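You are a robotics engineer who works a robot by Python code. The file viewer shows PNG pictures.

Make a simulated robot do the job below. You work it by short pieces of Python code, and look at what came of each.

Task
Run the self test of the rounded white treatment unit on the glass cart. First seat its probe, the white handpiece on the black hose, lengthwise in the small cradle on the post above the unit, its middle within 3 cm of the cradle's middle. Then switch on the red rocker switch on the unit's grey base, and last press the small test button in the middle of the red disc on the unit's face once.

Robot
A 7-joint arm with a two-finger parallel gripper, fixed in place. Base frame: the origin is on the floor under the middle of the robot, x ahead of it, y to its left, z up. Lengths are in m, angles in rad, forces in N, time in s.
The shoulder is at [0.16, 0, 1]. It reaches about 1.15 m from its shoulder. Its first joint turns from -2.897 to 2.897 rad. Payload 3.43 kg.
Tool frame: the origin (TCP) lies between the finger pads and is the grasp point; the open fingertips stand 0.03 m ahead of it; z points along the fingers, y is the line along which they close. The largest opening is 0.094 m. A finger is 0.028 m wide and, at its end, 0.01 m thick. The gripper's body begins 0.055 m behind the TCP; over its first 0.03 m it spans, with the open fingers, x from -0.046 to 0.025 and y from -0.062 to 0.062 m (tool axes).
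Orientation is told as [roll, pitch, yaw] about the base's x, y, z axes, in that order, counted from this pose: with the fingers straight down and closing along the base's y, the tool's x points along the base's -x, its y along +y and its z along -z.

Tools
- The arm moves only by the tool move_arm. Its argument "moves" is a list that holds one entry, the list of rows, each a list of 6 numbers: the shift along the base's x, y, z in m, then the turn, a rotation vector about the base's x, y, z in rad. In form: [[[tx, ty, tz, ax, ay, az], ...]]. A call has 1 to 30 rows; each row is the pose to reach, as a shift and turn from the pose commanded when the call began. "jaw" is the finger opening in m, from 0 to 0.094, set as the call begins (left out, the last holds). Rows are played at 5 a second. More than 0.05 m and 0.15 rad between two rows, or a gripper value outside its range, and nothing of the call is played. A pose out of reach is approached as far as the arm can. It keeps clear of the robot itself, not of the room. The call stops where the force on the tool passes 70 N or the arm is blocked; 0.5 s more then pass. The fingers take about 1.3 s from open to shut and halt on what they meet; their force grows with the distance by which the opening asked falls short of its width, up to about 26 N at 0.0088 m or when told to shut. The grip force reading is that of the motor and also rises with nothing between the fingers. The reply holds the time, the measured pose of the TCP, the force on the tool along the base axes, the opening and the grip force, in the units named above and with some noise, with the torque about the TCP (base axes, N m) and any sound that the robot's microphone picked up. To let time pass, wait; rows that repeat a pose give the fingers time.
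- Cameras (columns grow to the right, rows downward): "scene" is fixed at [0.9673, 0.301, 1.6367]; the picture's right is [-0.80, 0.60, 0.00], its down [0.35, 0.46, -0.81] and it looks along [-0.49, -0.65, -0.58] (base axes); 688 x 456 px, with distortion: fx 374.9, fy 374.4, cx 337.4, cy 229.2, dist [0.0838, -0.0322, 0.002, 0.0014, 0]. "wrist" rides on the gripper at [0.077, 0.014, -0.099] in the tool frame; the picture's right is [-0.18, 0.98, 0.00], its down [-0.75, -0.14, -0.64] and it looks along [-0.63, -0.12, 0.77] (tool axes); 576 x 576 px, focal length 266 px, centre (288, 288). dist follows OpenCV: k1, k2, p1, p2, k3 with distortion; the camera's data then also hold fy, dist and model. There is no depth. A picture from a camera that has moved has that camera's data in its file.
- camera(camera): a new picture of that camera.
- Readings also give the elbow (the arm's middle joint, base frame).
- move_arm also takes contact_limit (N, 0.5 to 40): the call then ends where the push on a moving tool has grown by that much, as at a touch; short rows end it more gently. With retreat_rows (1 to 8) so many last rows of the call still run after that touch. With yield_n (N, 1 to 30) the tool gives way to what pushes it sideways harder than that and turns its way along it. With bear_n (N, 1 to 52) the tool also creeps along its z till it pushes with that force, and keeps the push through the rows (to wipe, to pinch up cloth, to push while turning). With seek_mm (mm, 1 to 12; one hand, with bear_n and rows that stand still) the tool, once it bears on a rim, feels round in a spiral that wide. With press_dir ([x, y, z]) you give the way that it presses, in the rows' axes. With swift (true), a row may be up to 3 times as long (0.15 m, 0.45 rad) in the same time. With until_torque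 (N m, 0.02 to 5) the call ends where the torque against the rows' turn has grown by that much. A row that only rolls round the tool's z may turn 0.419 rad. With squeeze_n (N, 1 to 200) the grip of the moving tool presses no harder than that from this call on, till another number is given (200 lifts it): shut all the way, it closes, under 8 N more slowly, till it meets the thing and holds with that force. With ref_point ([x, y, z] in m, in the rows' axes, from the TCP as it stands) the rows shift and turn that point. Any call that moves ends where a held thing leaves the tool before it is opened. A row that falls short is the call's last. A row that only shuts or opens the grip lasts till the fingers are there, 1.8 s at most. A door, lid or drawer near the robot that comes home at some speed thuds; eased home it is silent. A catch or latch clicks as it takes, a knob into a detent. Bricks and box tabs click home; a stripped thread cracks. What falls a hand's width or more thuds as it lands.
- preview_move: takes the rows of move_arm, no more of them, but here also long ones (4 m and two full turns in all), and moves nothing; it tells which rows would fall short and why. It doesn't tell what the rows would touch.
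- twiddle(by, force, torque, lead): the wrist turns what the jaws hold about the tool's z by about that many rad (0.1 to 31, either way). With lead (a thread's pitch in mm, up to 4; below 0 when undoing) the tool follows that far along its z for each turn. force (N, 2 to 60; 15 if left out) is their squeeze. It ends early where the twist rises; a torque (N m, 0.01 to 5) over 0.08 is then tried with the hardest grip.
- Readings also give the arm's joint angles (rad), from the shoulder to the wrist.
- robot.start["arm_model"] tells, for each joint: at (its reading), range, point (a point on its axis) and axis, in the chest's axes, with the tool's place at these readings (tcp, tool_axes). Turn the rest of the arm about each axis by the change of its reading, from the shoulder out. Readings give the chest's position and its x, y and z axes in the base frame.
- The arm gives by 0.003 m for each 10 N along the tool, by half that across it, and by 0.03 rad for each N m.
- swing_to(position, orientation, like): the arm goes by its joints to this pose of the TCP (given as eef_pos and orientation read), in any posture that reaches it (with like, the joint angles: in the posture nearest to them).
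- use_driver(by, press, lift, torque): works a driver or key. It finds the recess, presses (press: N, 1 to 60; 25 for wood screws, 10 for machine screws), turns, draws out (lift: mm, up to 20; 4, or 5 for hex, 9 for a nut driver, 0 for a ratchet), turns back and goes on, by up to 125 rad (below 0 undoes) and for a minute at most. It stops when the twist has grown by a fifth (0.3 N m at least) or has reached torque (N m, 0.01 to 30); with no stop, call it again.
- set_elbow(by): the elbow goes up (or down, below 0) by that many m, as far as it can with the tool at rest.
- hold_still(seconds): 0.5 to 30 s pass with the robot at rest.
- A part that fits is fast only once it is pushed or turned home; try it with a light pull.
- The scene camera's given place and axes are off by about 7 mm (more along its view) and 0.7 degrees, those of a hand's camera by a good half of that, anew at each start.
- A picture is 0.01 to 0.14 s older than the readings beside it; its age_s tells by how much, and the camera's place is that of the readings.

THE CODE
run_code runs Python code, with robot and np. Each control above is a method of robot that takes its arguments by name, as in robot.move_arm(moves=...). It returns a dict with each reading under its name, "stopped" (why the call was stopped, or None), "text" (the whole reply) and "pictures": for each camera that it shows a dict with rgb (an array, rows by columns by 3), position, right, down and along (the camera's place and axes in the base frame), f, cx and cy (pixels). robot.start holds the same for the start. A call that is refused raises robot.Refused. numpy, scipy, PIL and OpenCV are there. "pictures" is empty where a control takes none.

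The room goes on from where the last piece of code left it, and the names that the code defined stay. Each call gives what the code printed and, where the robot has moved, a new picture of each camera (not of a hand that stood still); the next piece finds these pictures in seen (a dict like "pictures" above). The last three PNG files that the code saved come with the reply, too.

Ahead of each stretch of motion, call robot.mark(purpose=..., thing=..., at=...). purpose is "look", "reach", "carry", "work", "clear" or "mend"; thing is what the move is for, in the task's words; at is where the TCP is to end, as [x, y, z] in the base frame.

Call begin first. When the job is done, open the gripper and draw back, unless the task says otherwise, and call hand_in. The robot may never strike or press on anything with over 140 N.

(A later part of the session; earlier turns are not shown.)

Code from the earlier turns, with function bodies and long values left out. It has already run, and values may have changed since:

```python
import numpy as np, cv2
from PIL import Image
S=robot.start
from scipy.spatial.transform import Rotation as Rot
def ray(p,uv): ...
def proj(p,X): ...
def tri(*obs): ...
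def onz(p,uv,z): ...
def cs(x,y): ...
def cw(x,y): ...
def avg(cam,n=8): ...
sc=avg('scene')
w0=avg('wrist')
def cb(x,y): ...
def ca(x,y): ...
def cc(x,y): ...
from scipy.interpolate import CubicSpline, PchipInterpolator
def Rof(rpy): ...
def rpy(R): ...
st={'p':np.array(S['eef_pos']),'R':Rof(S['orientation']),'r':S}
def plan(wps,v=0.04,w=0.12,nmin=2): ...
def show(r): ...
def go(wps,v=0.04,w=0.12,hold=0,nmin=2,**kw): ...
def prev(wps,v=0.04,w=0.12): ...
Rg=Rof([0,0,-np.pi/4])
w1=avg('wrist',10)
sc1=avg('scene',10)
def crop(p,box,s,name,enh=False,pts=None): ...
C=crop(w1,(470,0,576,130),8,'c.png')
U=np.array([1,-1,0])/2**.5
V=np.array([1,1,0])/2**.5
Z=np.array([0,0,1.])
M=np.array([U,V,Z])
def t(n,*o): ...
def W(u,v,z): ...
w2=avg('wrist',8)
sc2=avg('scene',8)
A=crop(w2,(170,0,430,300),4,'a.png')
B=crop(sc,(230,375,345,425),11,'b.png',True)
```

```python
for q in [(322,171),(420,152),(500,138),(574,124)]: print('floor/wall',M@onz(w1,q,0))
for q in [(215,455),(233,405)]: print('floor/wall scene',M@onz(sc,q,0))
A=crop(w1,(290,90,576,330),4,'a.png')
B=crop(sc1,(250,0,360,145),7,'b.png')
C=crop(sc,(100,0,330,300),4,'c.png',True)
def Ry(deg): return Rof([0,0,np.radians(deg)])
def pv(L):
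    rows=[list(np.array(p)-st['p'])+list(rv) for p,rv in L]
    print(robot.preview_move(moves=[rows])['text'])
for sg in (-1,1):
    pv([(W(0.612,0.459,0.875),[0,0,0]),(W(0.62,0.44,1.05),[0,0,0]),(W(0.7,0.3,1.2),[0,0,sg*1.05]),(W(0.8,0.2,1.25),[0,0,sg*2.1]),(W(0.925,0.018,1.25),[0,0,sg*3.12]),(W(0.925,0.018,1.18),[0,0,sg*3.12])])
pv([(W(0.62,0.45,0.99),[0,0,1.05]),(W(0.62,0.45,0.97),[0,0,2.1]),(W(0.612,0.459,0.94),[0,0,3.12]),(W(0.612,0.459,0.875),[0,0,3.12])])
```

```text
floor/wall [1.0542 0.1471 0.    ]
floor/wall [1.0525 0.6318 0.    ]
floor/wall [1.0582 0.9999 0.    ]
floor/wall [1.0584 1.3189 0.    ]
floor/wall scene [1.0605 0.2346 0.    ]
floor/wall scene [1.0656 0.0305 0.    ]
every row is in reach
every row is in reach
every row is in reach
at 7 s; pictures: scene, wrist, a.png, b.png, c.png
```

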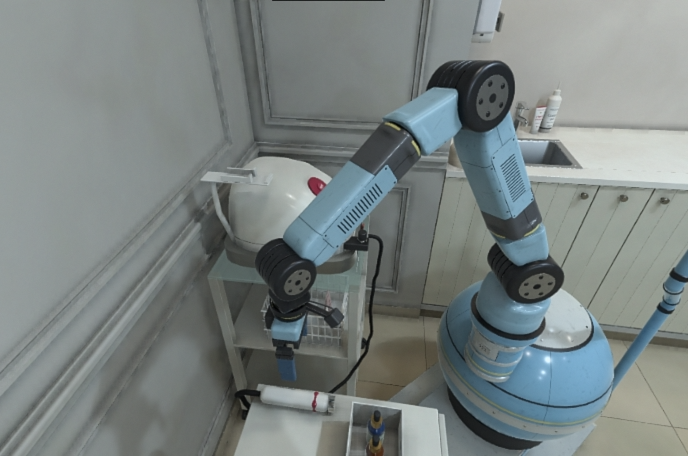

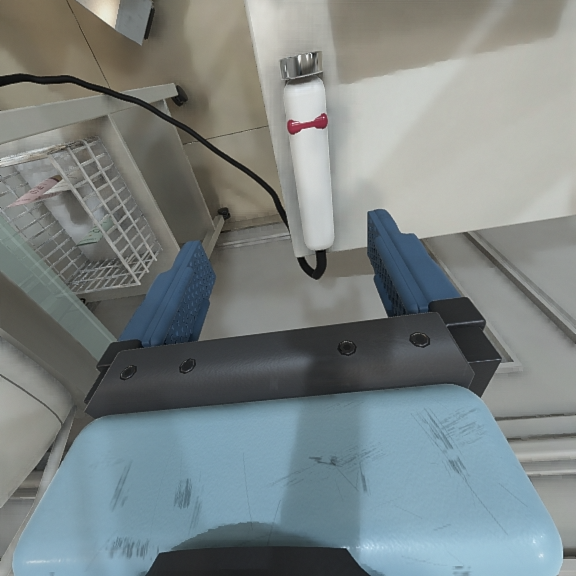

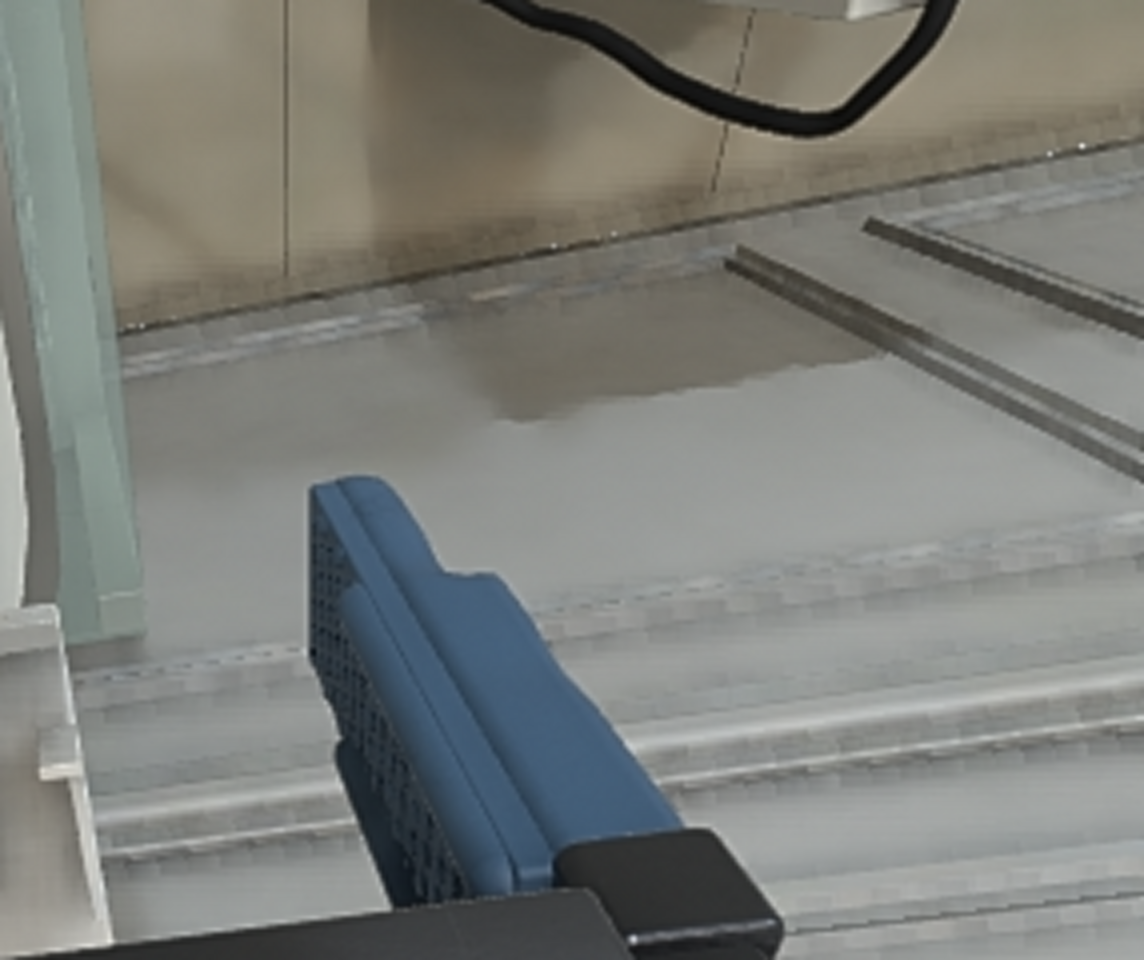

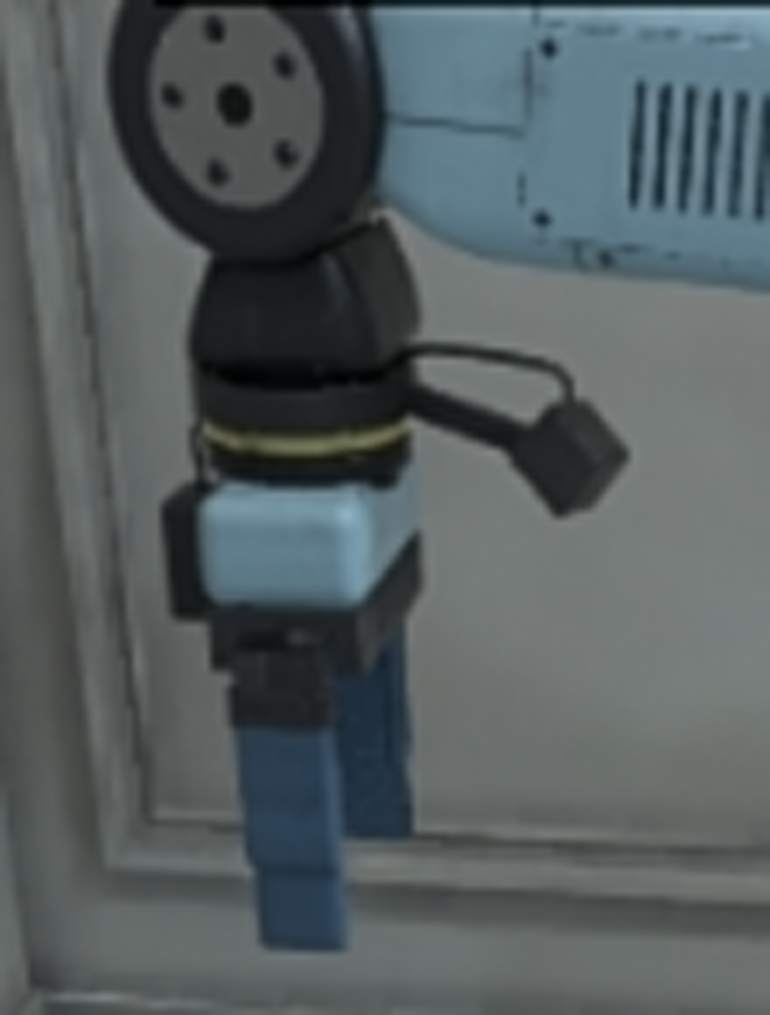

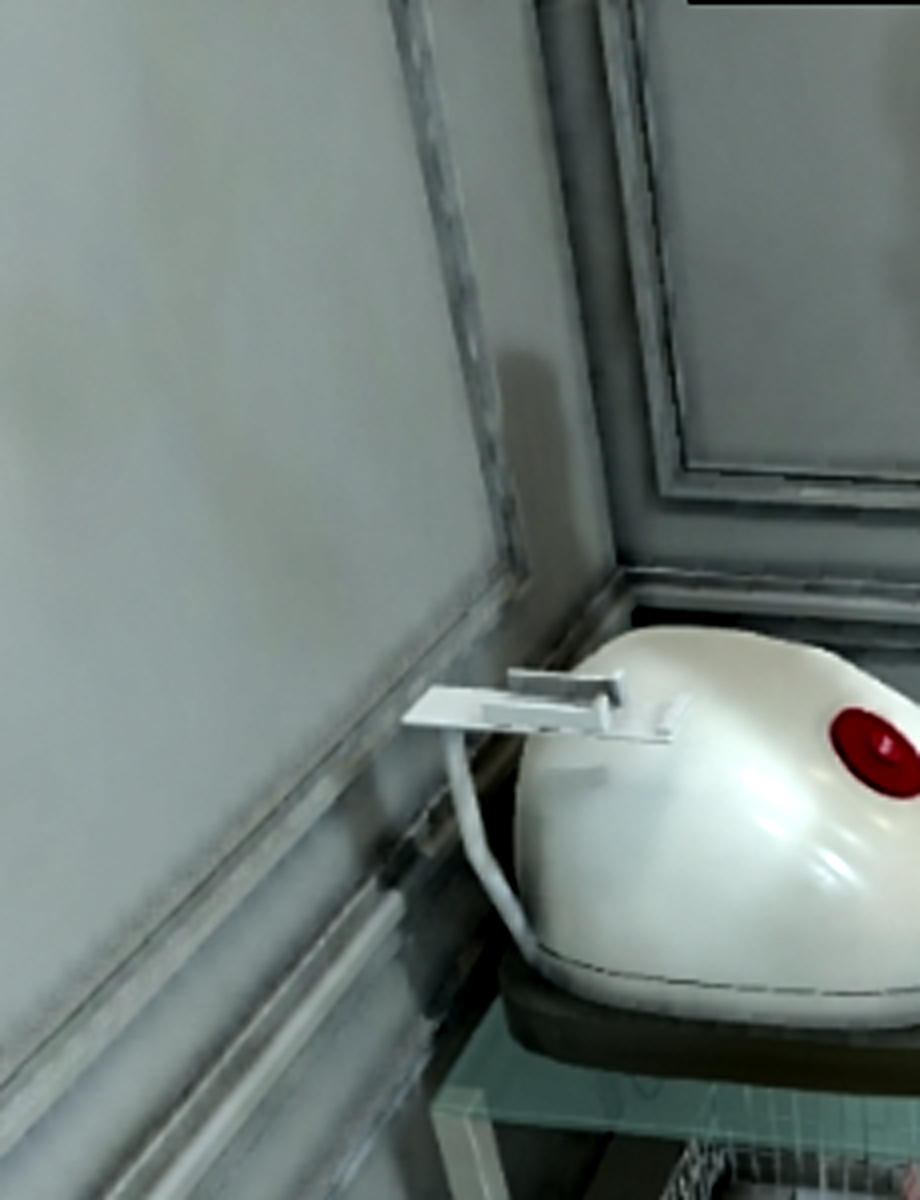

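```python
Bs1=B
F=crop(w2,(160,190,440,330),5,'a.png',True)
G=crop(sc2,(255,290,335,390),10,'b.png')
H=crop(w1,(30,0,330,200),4,'c.png')
t('rail corner',C(620,567),(w1,(80,331)),(w0,(30,260)))
print(w2['position'],st['r']['eef_pos'],st['r']['orientation'])
Rm=Rof(st['r']['orientation'])
for p in (w2,st['r']['pictures'].get('wrist')):
    if p: print(Rm.T@(p['position']-st['r']['eef_pos']),[Rm.T@p[k] for k in ('right','down','along')])
Rm=Rof(S['orientation']);p=S['pictures']['wrist']
print(Rm.T@(p['position']-S['eef_pos']),[Rm.T@p[k] for k in ('right','down','along')])
am=S['arm_model']
def fk(q,all=False):
    R=np.eye(3);tt=np.zeros(3);J=[]
    for i in range(7):
        a=np.array(am['axis'][i]);a=a/np.linalg.norm(a);c=np.array(am['point'][i])
        J.append(R@c+tt+[0.16,0,1])
        Ri=Rot.from_rotvec(a*(q[i]-am['at'][i])).as_matrix()
        tt=tt+R@(c-Ri@c);R=R@Ri
    out=(R@np.array(am['tcp'])+tt+[0.16,0,1],R@np.array(am['tool_axes']).T)
    return out+(J,) if all else out
for q in ([1.101, 0.213, 0.246, 1.3, -0.054, 1.637, -0.082],st['r']['joint angles']):
    p,R=fk(q);print(p,rpy(R))
```

```text
rail corner [ 0.3309 -1.1233  1.0046] uvz [ 1.0283 -0.5603  1.0046] [0.0079, 0.0102, 0.0027]
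[ 0.7097 -0.0703  1.1107] [0.7547, -0.1343, 1.0125] [-0.006, 0.004, -0.785]
[ 0.0775  0.0129 -0.098 ] [array([-0.1796,  0.9837, -0.0022]), array([-0.7536, -0.1391, -0.6425]), array([-0.6323, -0.1138,  0.7664])]
[ 0.0789  0.0139 -0.1003] [array([-0.1823,  0.9833,  0.0014]), array([-0.7542, -0.139 , -0.6417]), array([-0.6308, -0.118 ,  0.7669])]
[ 0.5173 -0.4598  1.3457] [-0.002   0.0022 -0.7819]
[ 0.7528 -0.1339  1.016 ] [-0.0032  0.002  -0.7841]
at 7 s; pictures: a.png, b.png, c.png
```

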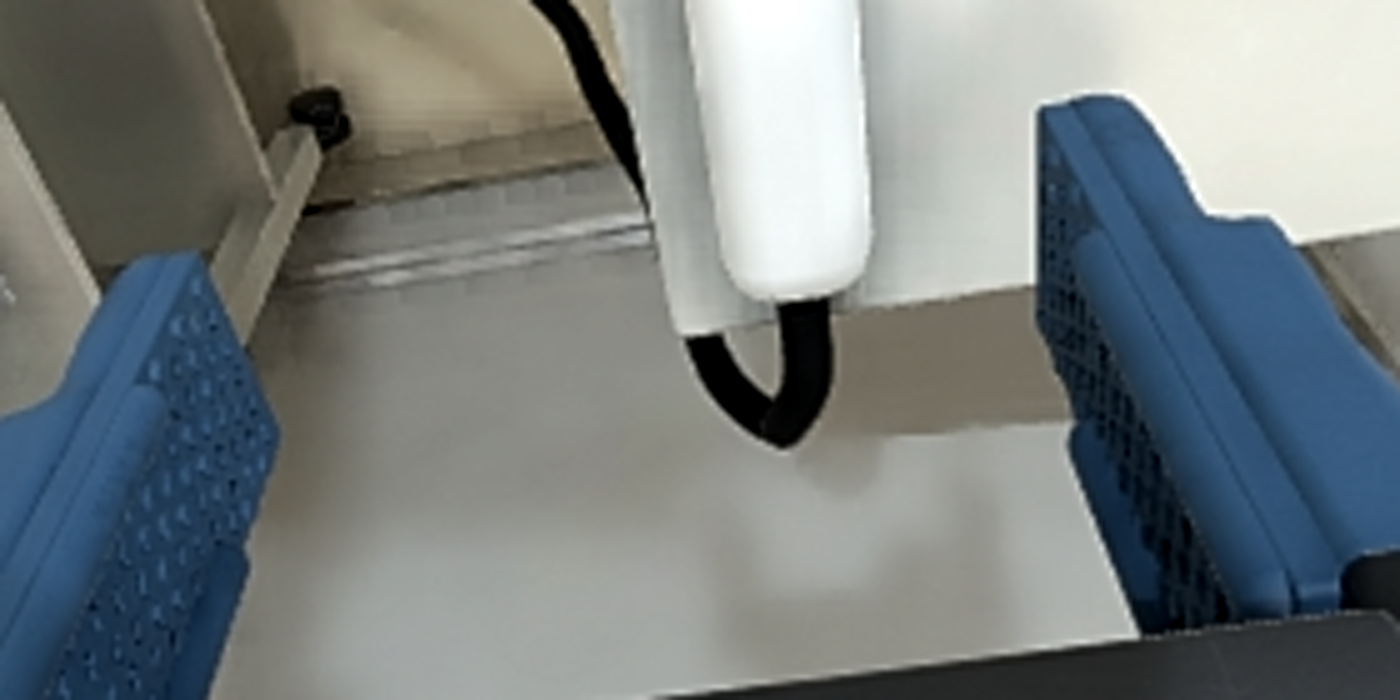

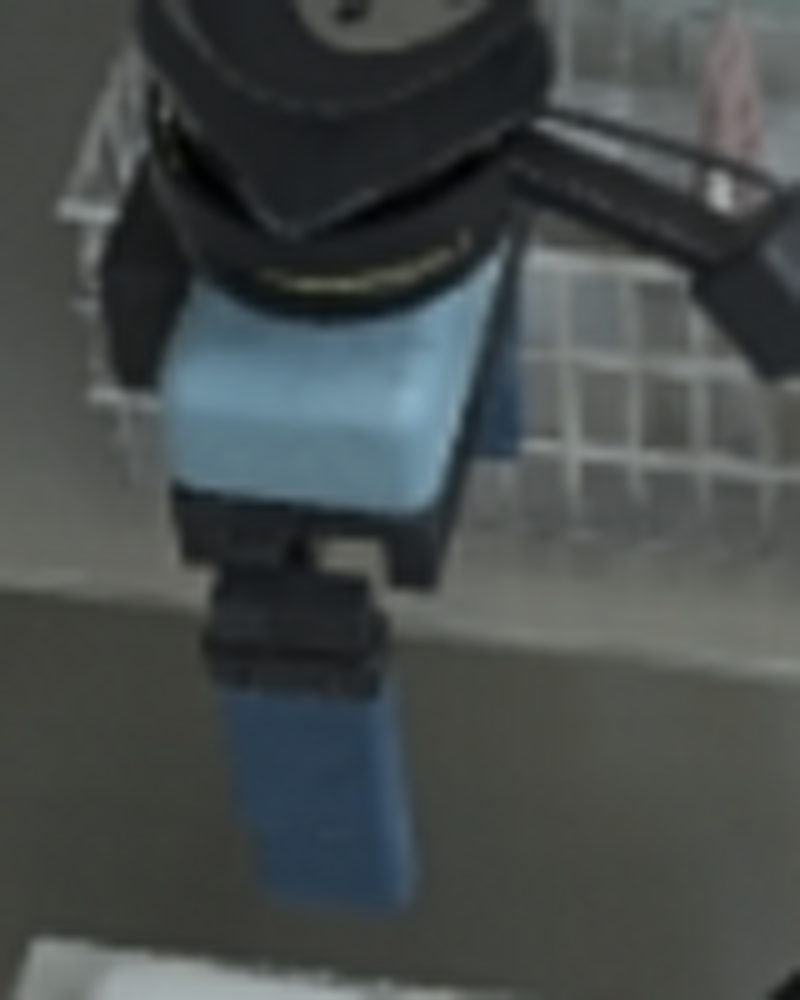

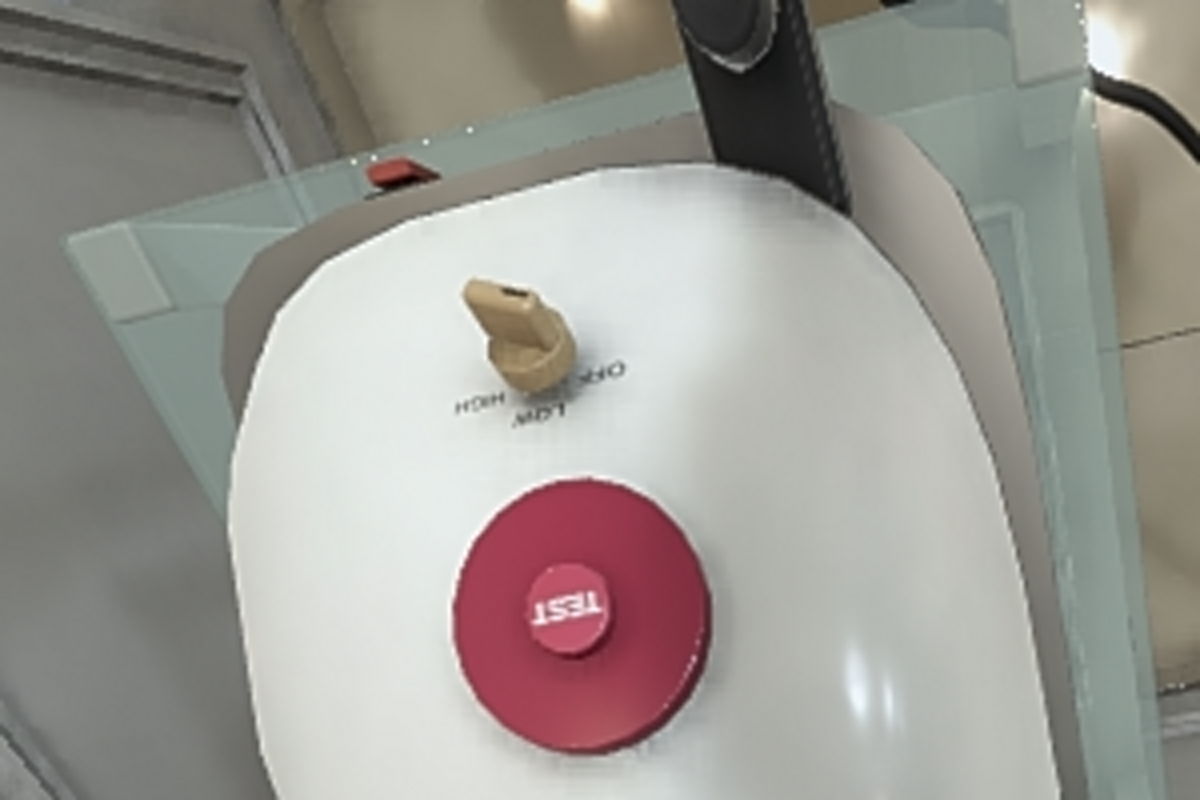

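```python
from scipy.optimize import least_squares
def orth(Mx):
    u,_,vt=np.linalg.svd(Mx);return u@vt
Rc=orth(np.array([[-0.182,0.9833,0.0],[-0.7539,-0.139,-0.6421],[-0.6315,-0.117,0.7666]]).T); pc=np.array([0.077,0.014,-0.099])
def axes(p): return np.array([p['right'],p['down'],p['along']]).T
def toolpose(p):
    R=axes(p)@Rc.T; return p['position']-R@pc,R
def corr(p,x):
    y=x[6:12] if 'dist' in p else x[:6]
    Ax=axes(p);q=dict(p);q['position']=p['position']+Ax@y[:3]
    q['right'],q['down'],q['along']=(Ax@Rot.from_rotvec(y[3:]).as_matrix()).T
    return q
def mk(p,x0,y0,s): return lambda x,y:(p,(x0+x/s-.5,y0+y/s-.5))
A1=mk(w1,250,230,10);B1=mk(sc,190,150,12);C1=mk(w1,470,0,8);A2=mk(w2,170,0,4);B2=mk(sc,230,375,11);A3=mk(w1,290,90,4);C3=mk(sc,100,0,4)
feats={
'button':[(sc,cs(706,281)),(w0,cw(485,596)),H(568,608)],
'tcorner':[A2(500,1028),C1(257,757),B2(314,98)],
'tcorner2':[(sc,cb(1137,345)),(w0,ca(520,208))],
'box1':[(sc,cb(960,345)),(w0,ca(512,433))],
'box2':[(sc,cb(712,310)),(w0,ca(357,540))],
'cartFL':[(sc,cs(948,402)),(w0,(210,95)),H(66,238)],
'cartBR':[C3(432,1103),A3(146,634)],
'rocker':[(sc,cs(912,478)),(w0,cw(500,185)),H(393,173)],
'lipN':[A1(545,160),B1(925,390)],'lipF':[A1(165,215),B1(985,285)],
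'tabNi':[A1(500,532),B1(735,285)],'tabNo':[A1(605,522),B1(712,318)],
'tabFo':[A1(240,567),B1(778,210)],'tabFi':[A1(340,560),B1(755,240)],
'wallF':[A1(362,938),B1(445,207)],'wallN':[A1(655,895),B1(365,305)],
'bandN':[A2(610,482),B2(925,315)],'bandF':[A2(490,507),B2(948,200)],
'hose':[C1(470,645),B2(335,205)],
}
toolobs=[(F(1038,108),w2,(1,1,0)),(F(1037,325),w2,(-1,1,0)),(F(198,253),w2,(1,-1,0)),(F(280,438),w2,(-1,-1,0)),
 (Bs1(261,948),w1,(-1,1,1)),(Bs1(340,950),w1,(1,1,1)),(Bs1(406,836),w1,(1,-1,0)),
 (G(262,897),w2,(-1,1,1)),(G(402,910),w2,(1,1,1)),(G(515,458),w2,(1,-1,0))]
def BA(verbose=True):
    names=list(feats); X0=np.array([tri(*feats[n])[0] for n in names])
    def res(x):
        r=[x[:3]/0.003,x[3:6]/0.005,x[6:9]/[0.005,0.005,0.008],x[9:12]/0.009,[(x[12]-0.0135)/0.001,(x[13]-0.03)/0.0007]]
        for n,X in zip(names,x[14:].reshape(-1,3)):
            for p,uv in feats[n]: r.append((proj(corr(p,x),X)-uv)/(0.5 if 'dist' in p else 0.7))
        for (p,uv),wp,(a,b,c) in toolobs:
            tp,R=toolpose(wp); X=tp+R@[a*x[12],b*(0.047+0.008*c),x[13]]
            r.append((proj(corr(p,x),X)-uv)/0.7)
        return np.concatenate(r)
    s=least_squares(res,np.r_[np.zeros(12),0.0135,0.03,X0.ravel()],loss='soft_l1',x_scale=0.001)
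    out=dict(zip(names,s.x[14:].reshape(-1,3)))
    if verbose:
        print(s.x[:14],'rms',np.sqrt(np.mean(s.fun**2)))
        for n in names: print(n,M@out[n],[np.round(proj(corr(p,s.x),out[n])-uv,1).tolist() for p,uv in feats[n]])
        print(s.fun[-2*len(toolobs):].round(1))
    return s.x[:14],out
cal,P=BA()
def oz(o,z): return M@onz(corr(o[0],cal),o[1],z)
zt=P['tcorner'][2]
for n,q in dict(headL=(438,240),headR=(607,205),bodyL=(456,375),bodyR=(622,360),midL=(503,700),midR=(642,690),rearL=(536,955),rearR=(657,945),end=(598,1000)).items():
    print('  ',n,oz(A2(*q),zt+0.021))
print(M@toolpose(w2)[0],rpy(toolpose(w2)[1]),M@st['p'],rpy(st['R']))
print(M@toolpose(w1)[0],rpy(toolpose(w1)[1]),M@[0.52,-0.46,1.34])
print(toolpose(w0)[0],rpy(toolpose(w0)[1]))
for q in [(322,171),(420,152),(574,124)]: print('floor/wall',oz((w1,q),0))
```

```text
[ 0.0018 -0.0005 -0.0056 -0.0082  0.003  -0.0016  0.0009 -0.0048 -0.0017
 -0.0083 -0.0057  0.0016  0.0136  0.0302] rms 0.4318907708118477
button [ 0.6708 -0.109   1.0667] [[-0.1, 0.2], [-0.0, 0.3], [-0.2, -0.1]]
tcorner [0.7236 0.4302 0.8479] [[-0.0, 0.3], [-0.0, 0.0], [0.2, 0.2]]
tcorner2 [0.3267 0.4301 0.8474] [[-0.1, 0.0], [0.2, -0.1]]
box1 [0.408  0.4859 0.9245] [[-0.1, -0.0], [0.2, -0.2]]
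box2 [0.5039 0.4869 0.9255] [[0.1, 0.0], [-0.2, 0.2]]
cartFL [ 0.5297 -0.3659  0.8242] [[-0.3, 0.2], [0.4, -0.1], [-0.3, 0.2]]
cartBR [1.0019 0.0882 0.8316] [[-0.1, -0.1], [-0.0, -0.2]]
rocker [ 0.5422 -0.1903  0.8723] [[0.3, 0.1], [0.2, 0.1], [-0.1, 0.2]]
lipN [0.7872 0.0447 1.1556] [[-0.0, -0.2], [-0.2, -0.1]]
lipF [ 0.7868 -0.0041  1.156 ] [[0.0, 0.1], [0.1, 0.0]]
tabNi [0.8329 0.0315 1.1715] [[-0.0, -0.3], [-0.2, -0.2]]
tabNo [0.834  0.0455 1.1707] [[-0.0, -0.4], [-0.4, -0.3]]
tabFo [ 0.8335 -0.0038  1.1716] [[0.0, 0.2], [0.2, 0.1]]
tabFi [0.835  0.0096 1.1709] [[0.0, 0.1], [0.1, 0.0]]
wallF [ 0.9131 -0.0021  1.1675] [[0.0, 0.2], [0.1, 0.1]]
wallN [0.9139 0.0434 1.1655] [[0.0, 0.3], [0.2, 0.2]]
bandN [0.5856 0.4735 0.8762] [[0.0, 0.0], [0.0, 0.0]]
bandF [0.5857 0.4503 0.8757] [[0.0, 0.0], [0.0, 0.0]]
hose [0.708  0.4598 0.8626] [[0.0, 0.1], [0.1, 0.0]]
[ 0.3  0.6 -0.1 -0.1 -0.3 -0.6  0.3 -0.3 -0.1 -1.2  0.4 -0.7  0.1  0.1
  0.1 -0.8 -0.1 -0.3 -0.2  1.5]
   headL [0.5453 0.4479 0.8689]
   headR [0.5459 0.4774 0.8689]
   bodyL [0.5646 0.4474 0.8689]
   bodyR [0.5678 0.4781 0.8689]
   midL [0.6238 0.4468 0.8689]
   midR [0.6271 0.4773 0.8689]
   rearL [0.6886 0.4451 0.8689]
   rearR [0.6912 0.4763 0.8689]
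   end [0.7051 0.4596 0.8689]
[0.6283 0.438  1.0115] [-0.0037  0.0032 -0.7828] [0.63 0.44 1.01] [ 0.      0.     -0.7854]
[0.6913 0.0401 1.343 ] [-0.002   0.0035 -0.7854] [0.693  0.0424 1.34  ]
[ 0.1717 -0.4752  1.432 ] [-0.     -0.0002 -0.0025]
floor/wall [1.0646 0.1513 0.    ]
floor/wall [1.0614 0.6384 0.    ]
floor/wall [1.065 1.329 0.   ]
at 7 s; pictures: none, as the robot has not moved
```

```python
st['p']=st['p']+W(-0.0016,-0.0019,0.002); st['R']=Rof([-0.003,0.003,-np.pi/4])
Rp=Ry(-45.9); Gp=W(0.611,0.462,0.8825)
robot.mark(purpose='reach',thing='probe',at=Gp.tolist())
r=go([(W(0.612,0.461,0.94),Rp),(Gp,Rp)],v=0.025,jaw=0.062)
w3=r['pictures']['wrist']
print(M@r['eef_pos'])
if not r['stopped'] and abs(r['wrist_force'][2])<3:
    r=robot.move_arm(moves=[[[0]*6]],jaw=0.0); show(r); st['r']=r
Image.fromarray(w3['rgb']).save('a.png')
```

```text
{'stopped': None, 'time_s': 8.8, 'eef_pos': [0.759, -0.1042, 0.8824], 'orientation': [0.004, -0.002, -0.798], 'wrist_force': [0.0, 0.6, -0.1], 'wrist_torque': [-0.01, 0.04, 0.01], 'opening': 0.0622, 'finger_force': 0.0, 'joint angles': [0.468, 0.572, 0.382, 1.915, -0.314, 0.709, 0.897], 'elbow': [0.4358, -0.1249, 1.3989]}
  > joints allow a turn about the tool's z of: [3.316, -4.538]
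Traceback (most recent call last):
  File "code12", line 6, in <module>
    w3=r['pictures']['wrist']
       ~~~~~~~~~~~~~^^^^^^^^^
KeyError: 'wrist'
at 9 s; pictures: scene, wrist
```

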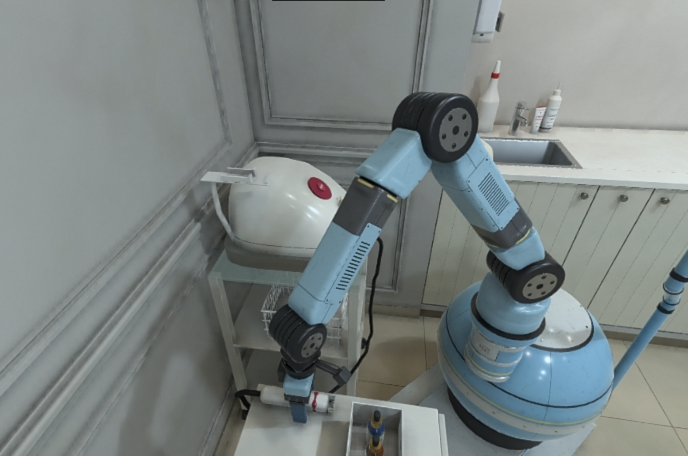

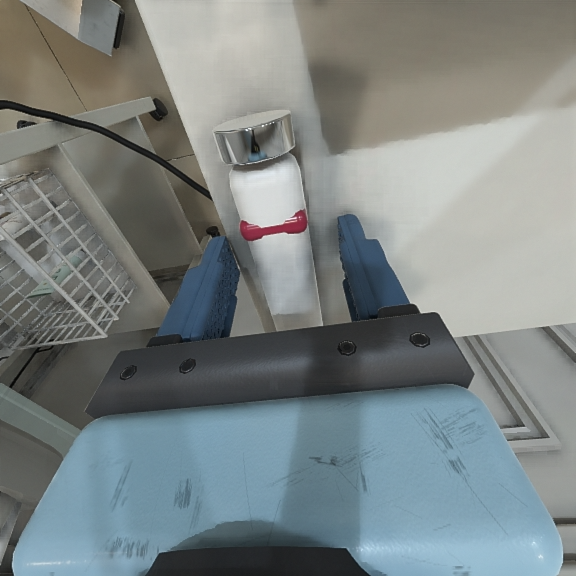

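```python
w3=avg('wrist',4)
r=robot.move_arm(moves=[[[0]*6]],jaw=0.0); show(r); st['r']=r
w4=avg('wrist',6); sc4=avg('scene',6)
A4=crop(w4,(170,90,390,350),4,'a.png')
B4=crop(sc4,(230,365,360,435),9,'b.png')
print(M@toolpose(w3)[0],rpy(toolpose(w3)[1]),M@toolpose(w4)[0],rpy(toolpose(w4)[1]))
path=[(W(0.611,0.458,0.96),Rp),(W(0.69,0.35,1.14),Ry(-120)),(W(0.875,0.16,1.25),Ry(-212))]
rows,_,_=plan(path,0.035,0.13); print(len(rows),np.linalg.norm(np.diff(rows[:,:3],axis=0),axis=1).max(),np.abs(np.diff(rows[:,5])).max())
```

```text
{'stopped': None, 'time_s': 9.7, 'eef_pos': [0.7591, -0.1042, 0.8834], 'orientation': [0.003, -0.002, -0.798], 'wrist_force': [-1.0, -1.0, 1.5], 'wrist_torque': [0.03, -0.02, -0.04], 'opening': 0.032, 'finger_force': 25.5, 'joint angles': [0.468, 0.572, 0.382, 1.913, -0.312, 0.712, 0.897], 'elbow': [0.4371, -0.1238, 1.3961]}
  > mean force: [-0.42, -0.52, 1.13]
  > joints allow a turn about the tool's z of: [3.316, -4.538]
[0.61   0.4629 0.8836] [ 0.0033 -0.0031 -0.7981] [0.6087 0.4637 0.8839] [ 0.0022 -0.0014 -0.7995]
26 0.03620890818708989 0.1696738975864186
at 10 s; pictures: scene, wrist, a.png, b.png
```

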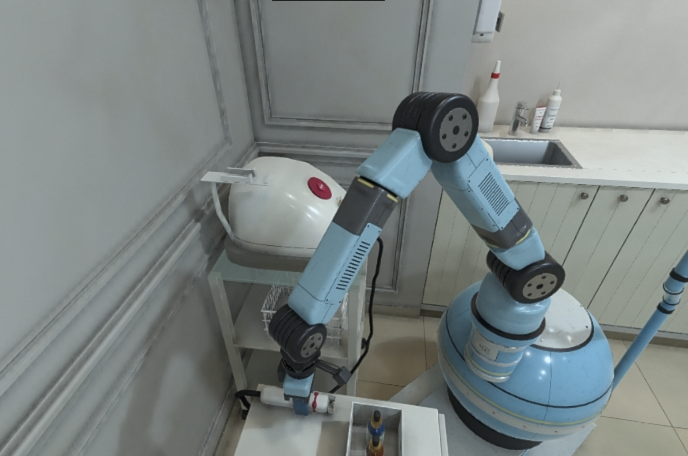

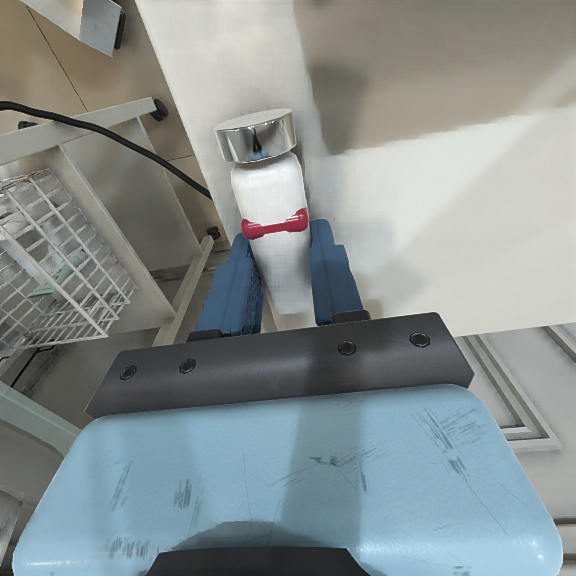

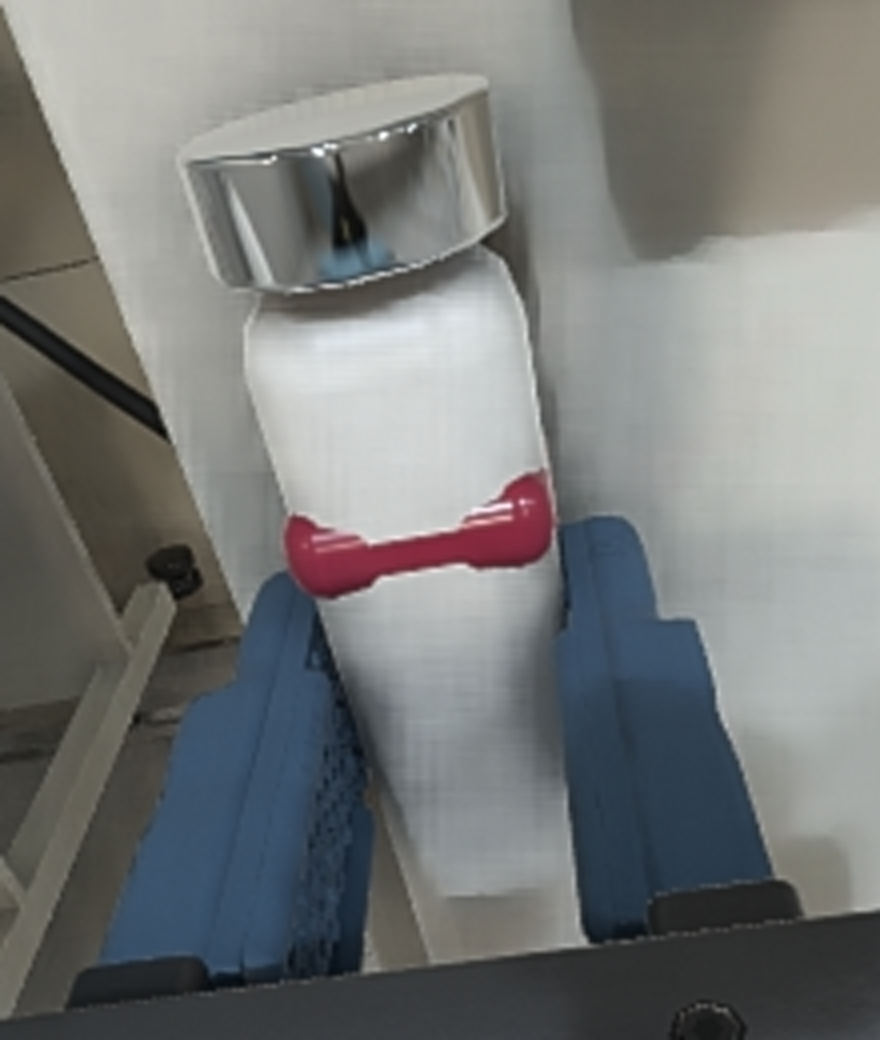

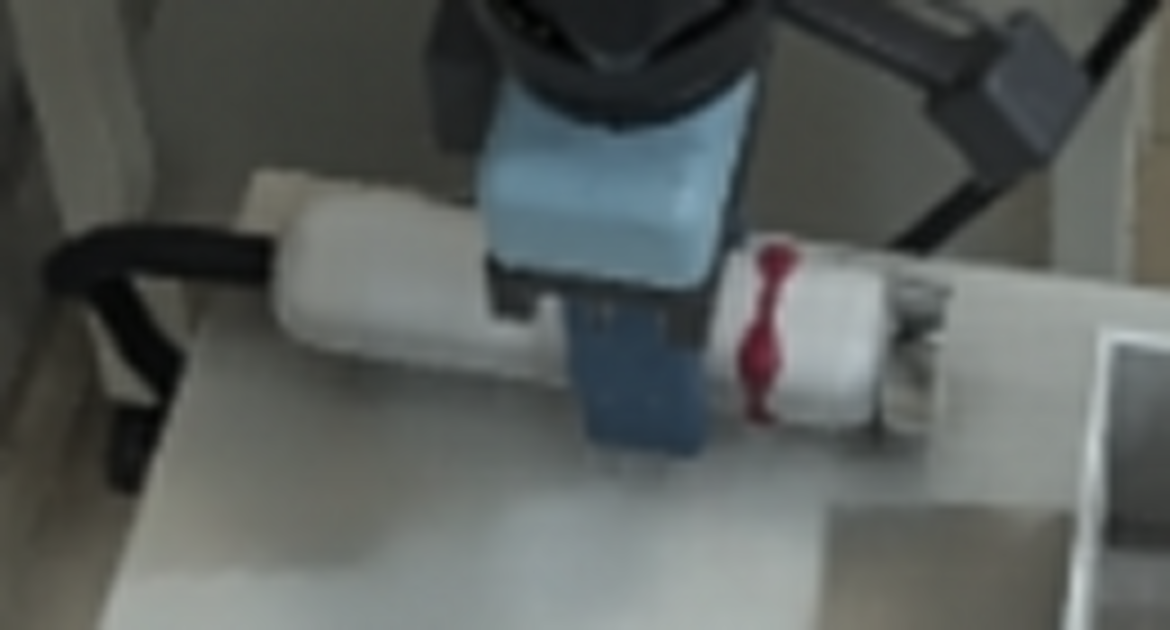

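```python
def plan(wps,v=0.04,w=0.12,nmin=2):
    P_=[st['p']]+[np.array(a,float) for a,_ in wps]
    Rs=[st['R']]
    for _,b in wps: Rs.append(Rs[-1] if b is None else b)
    Q=np.array([np.r_[p-P_[0],Rot.from_matrix(R@Rs[0].T).as_rotvec()] for p,R in zip(P_,Rs)])
    d=[max(np.linalg.norm(Q[i+1,:3]-Q[i,:3])/v,Rot.from_matrix(Rs[i+1]@Rs[i].T).magnitude()/w,1e-3) for i in range(len(Q)-1)]
    s=np.r_[0,np.cumsum(d)]
    f=PchipInterpolator(s,Q)
    ss=np.linspace(0,s[-1],400);D=np.diff(f(ss),axis=0)
    L=np.r_[0,np.cumsum(np.maximum(np.linalg.norm(D[:,:3],axis=1)/v,np.linalg.norm(D[:,3:],axis=1)/w)+1e-9)]
    n=max(nmin,int(np.ceil(L[-1]))+1)
    wts=np.ones(n)
    if n>2: wts[0]=wts[-1]=0.5
    return f(np.interp(np.cumsum(wts)/wts.sum()*L[-1],L,ss)),P_[-1],Rs[-1]
robot.mark(purpose='carry',thing='probe',at=W(0.936,0.021,1.183).tolist())
r=go(path,0.035,0.13)
w5=avg('wrist',6); sc5=avg('scene',6)
A5=crop(w5,(20,60,400,360),3,'a.png')
B5=crop(sc5,(140,90,400,350),4,'b.png')
```

```text
{'stopped': None, 'time_s': 15.6, 'eef_pos': [0.7329, -0.5053, 1.2493], 'orientation': [0.006, -0.002, 2.588], 'wrist_force': [-0.6, 0.5, -2.3], 'wrist_torque': [-0.1, -0.14, 0.03], 'opening': 0.0317, 'finger_force': 26.2, 'joint angles': [0.641, 0.63, -0.18, 0.866, 0.099, 1.653, 2.916], 'elbow': [0.4174, -0.2027, 1.3758]}
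  > joints allow a turn about the tool's z of: [0.175, -6.283]
at 16 s; pictures: scene, wrist, a.png, b.png
```

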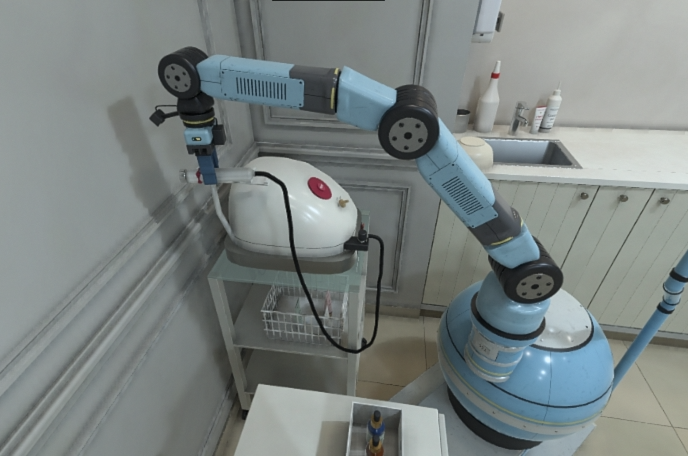

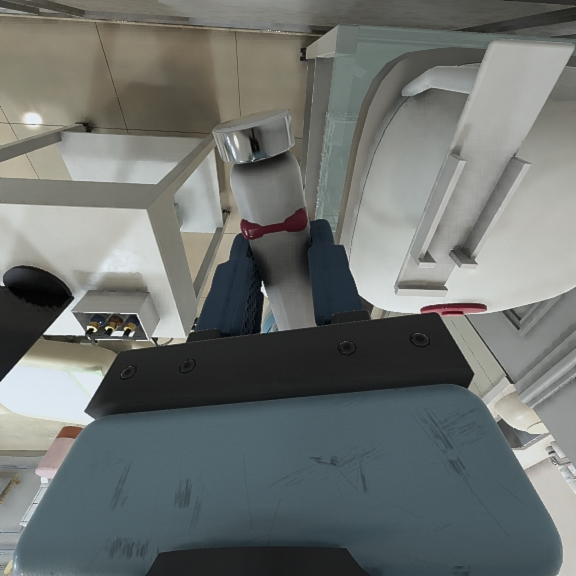

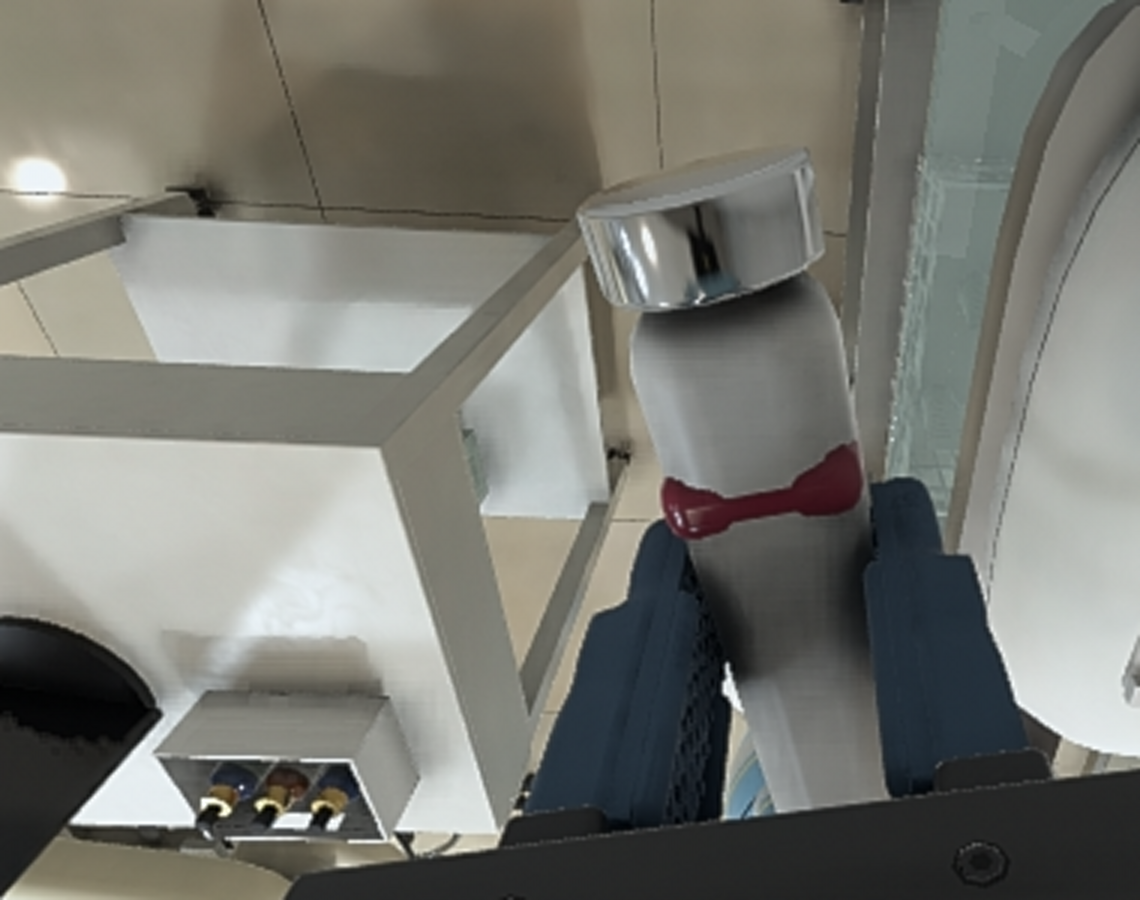

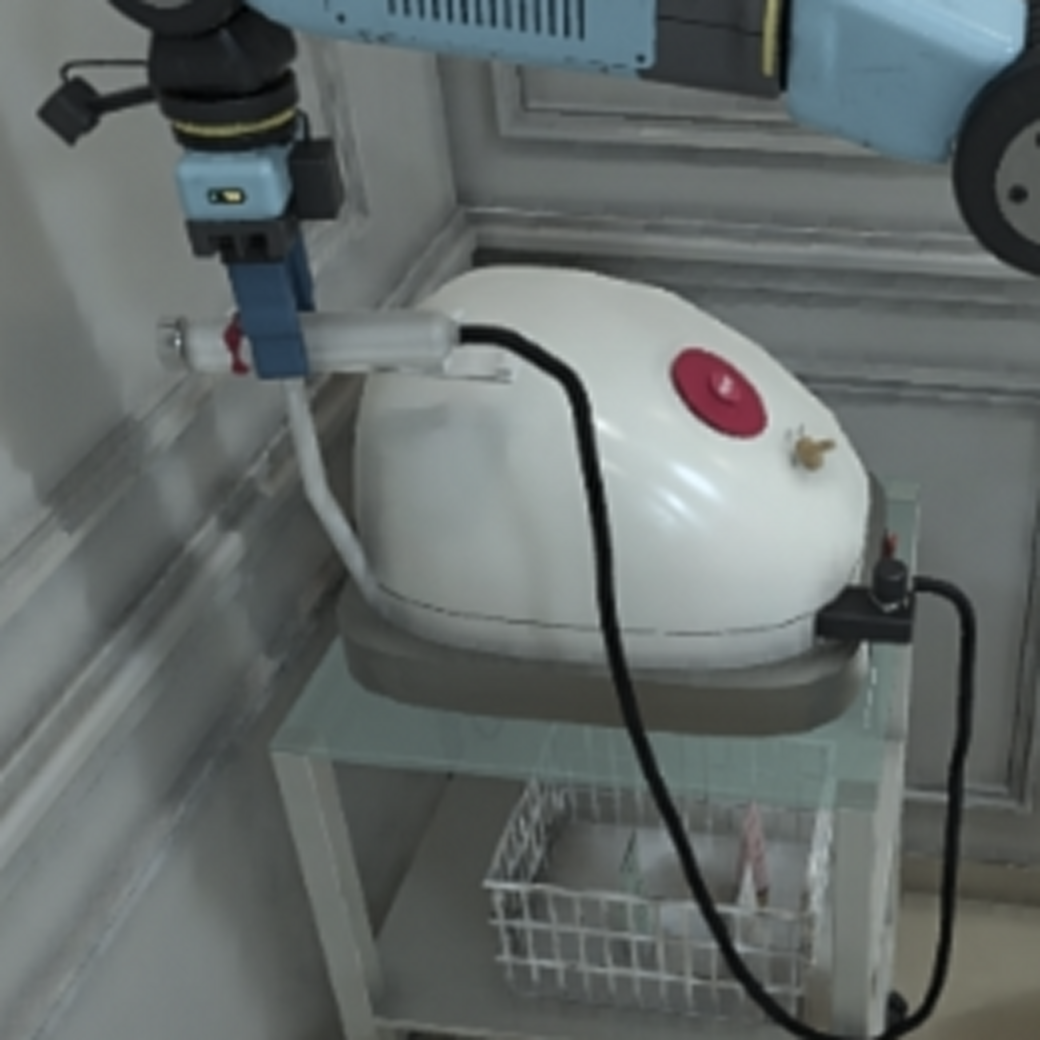

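```python
A5=crop(w5,(380,140,550,310),7,'a.png')
B5=crop(w5,(440,20,576,180),7,'b.png')
C5=crop(sc5,(170,140,290,210),10,'c.png')
```

```text
at 16 s; pictures: a.png, b.png, c.png
```

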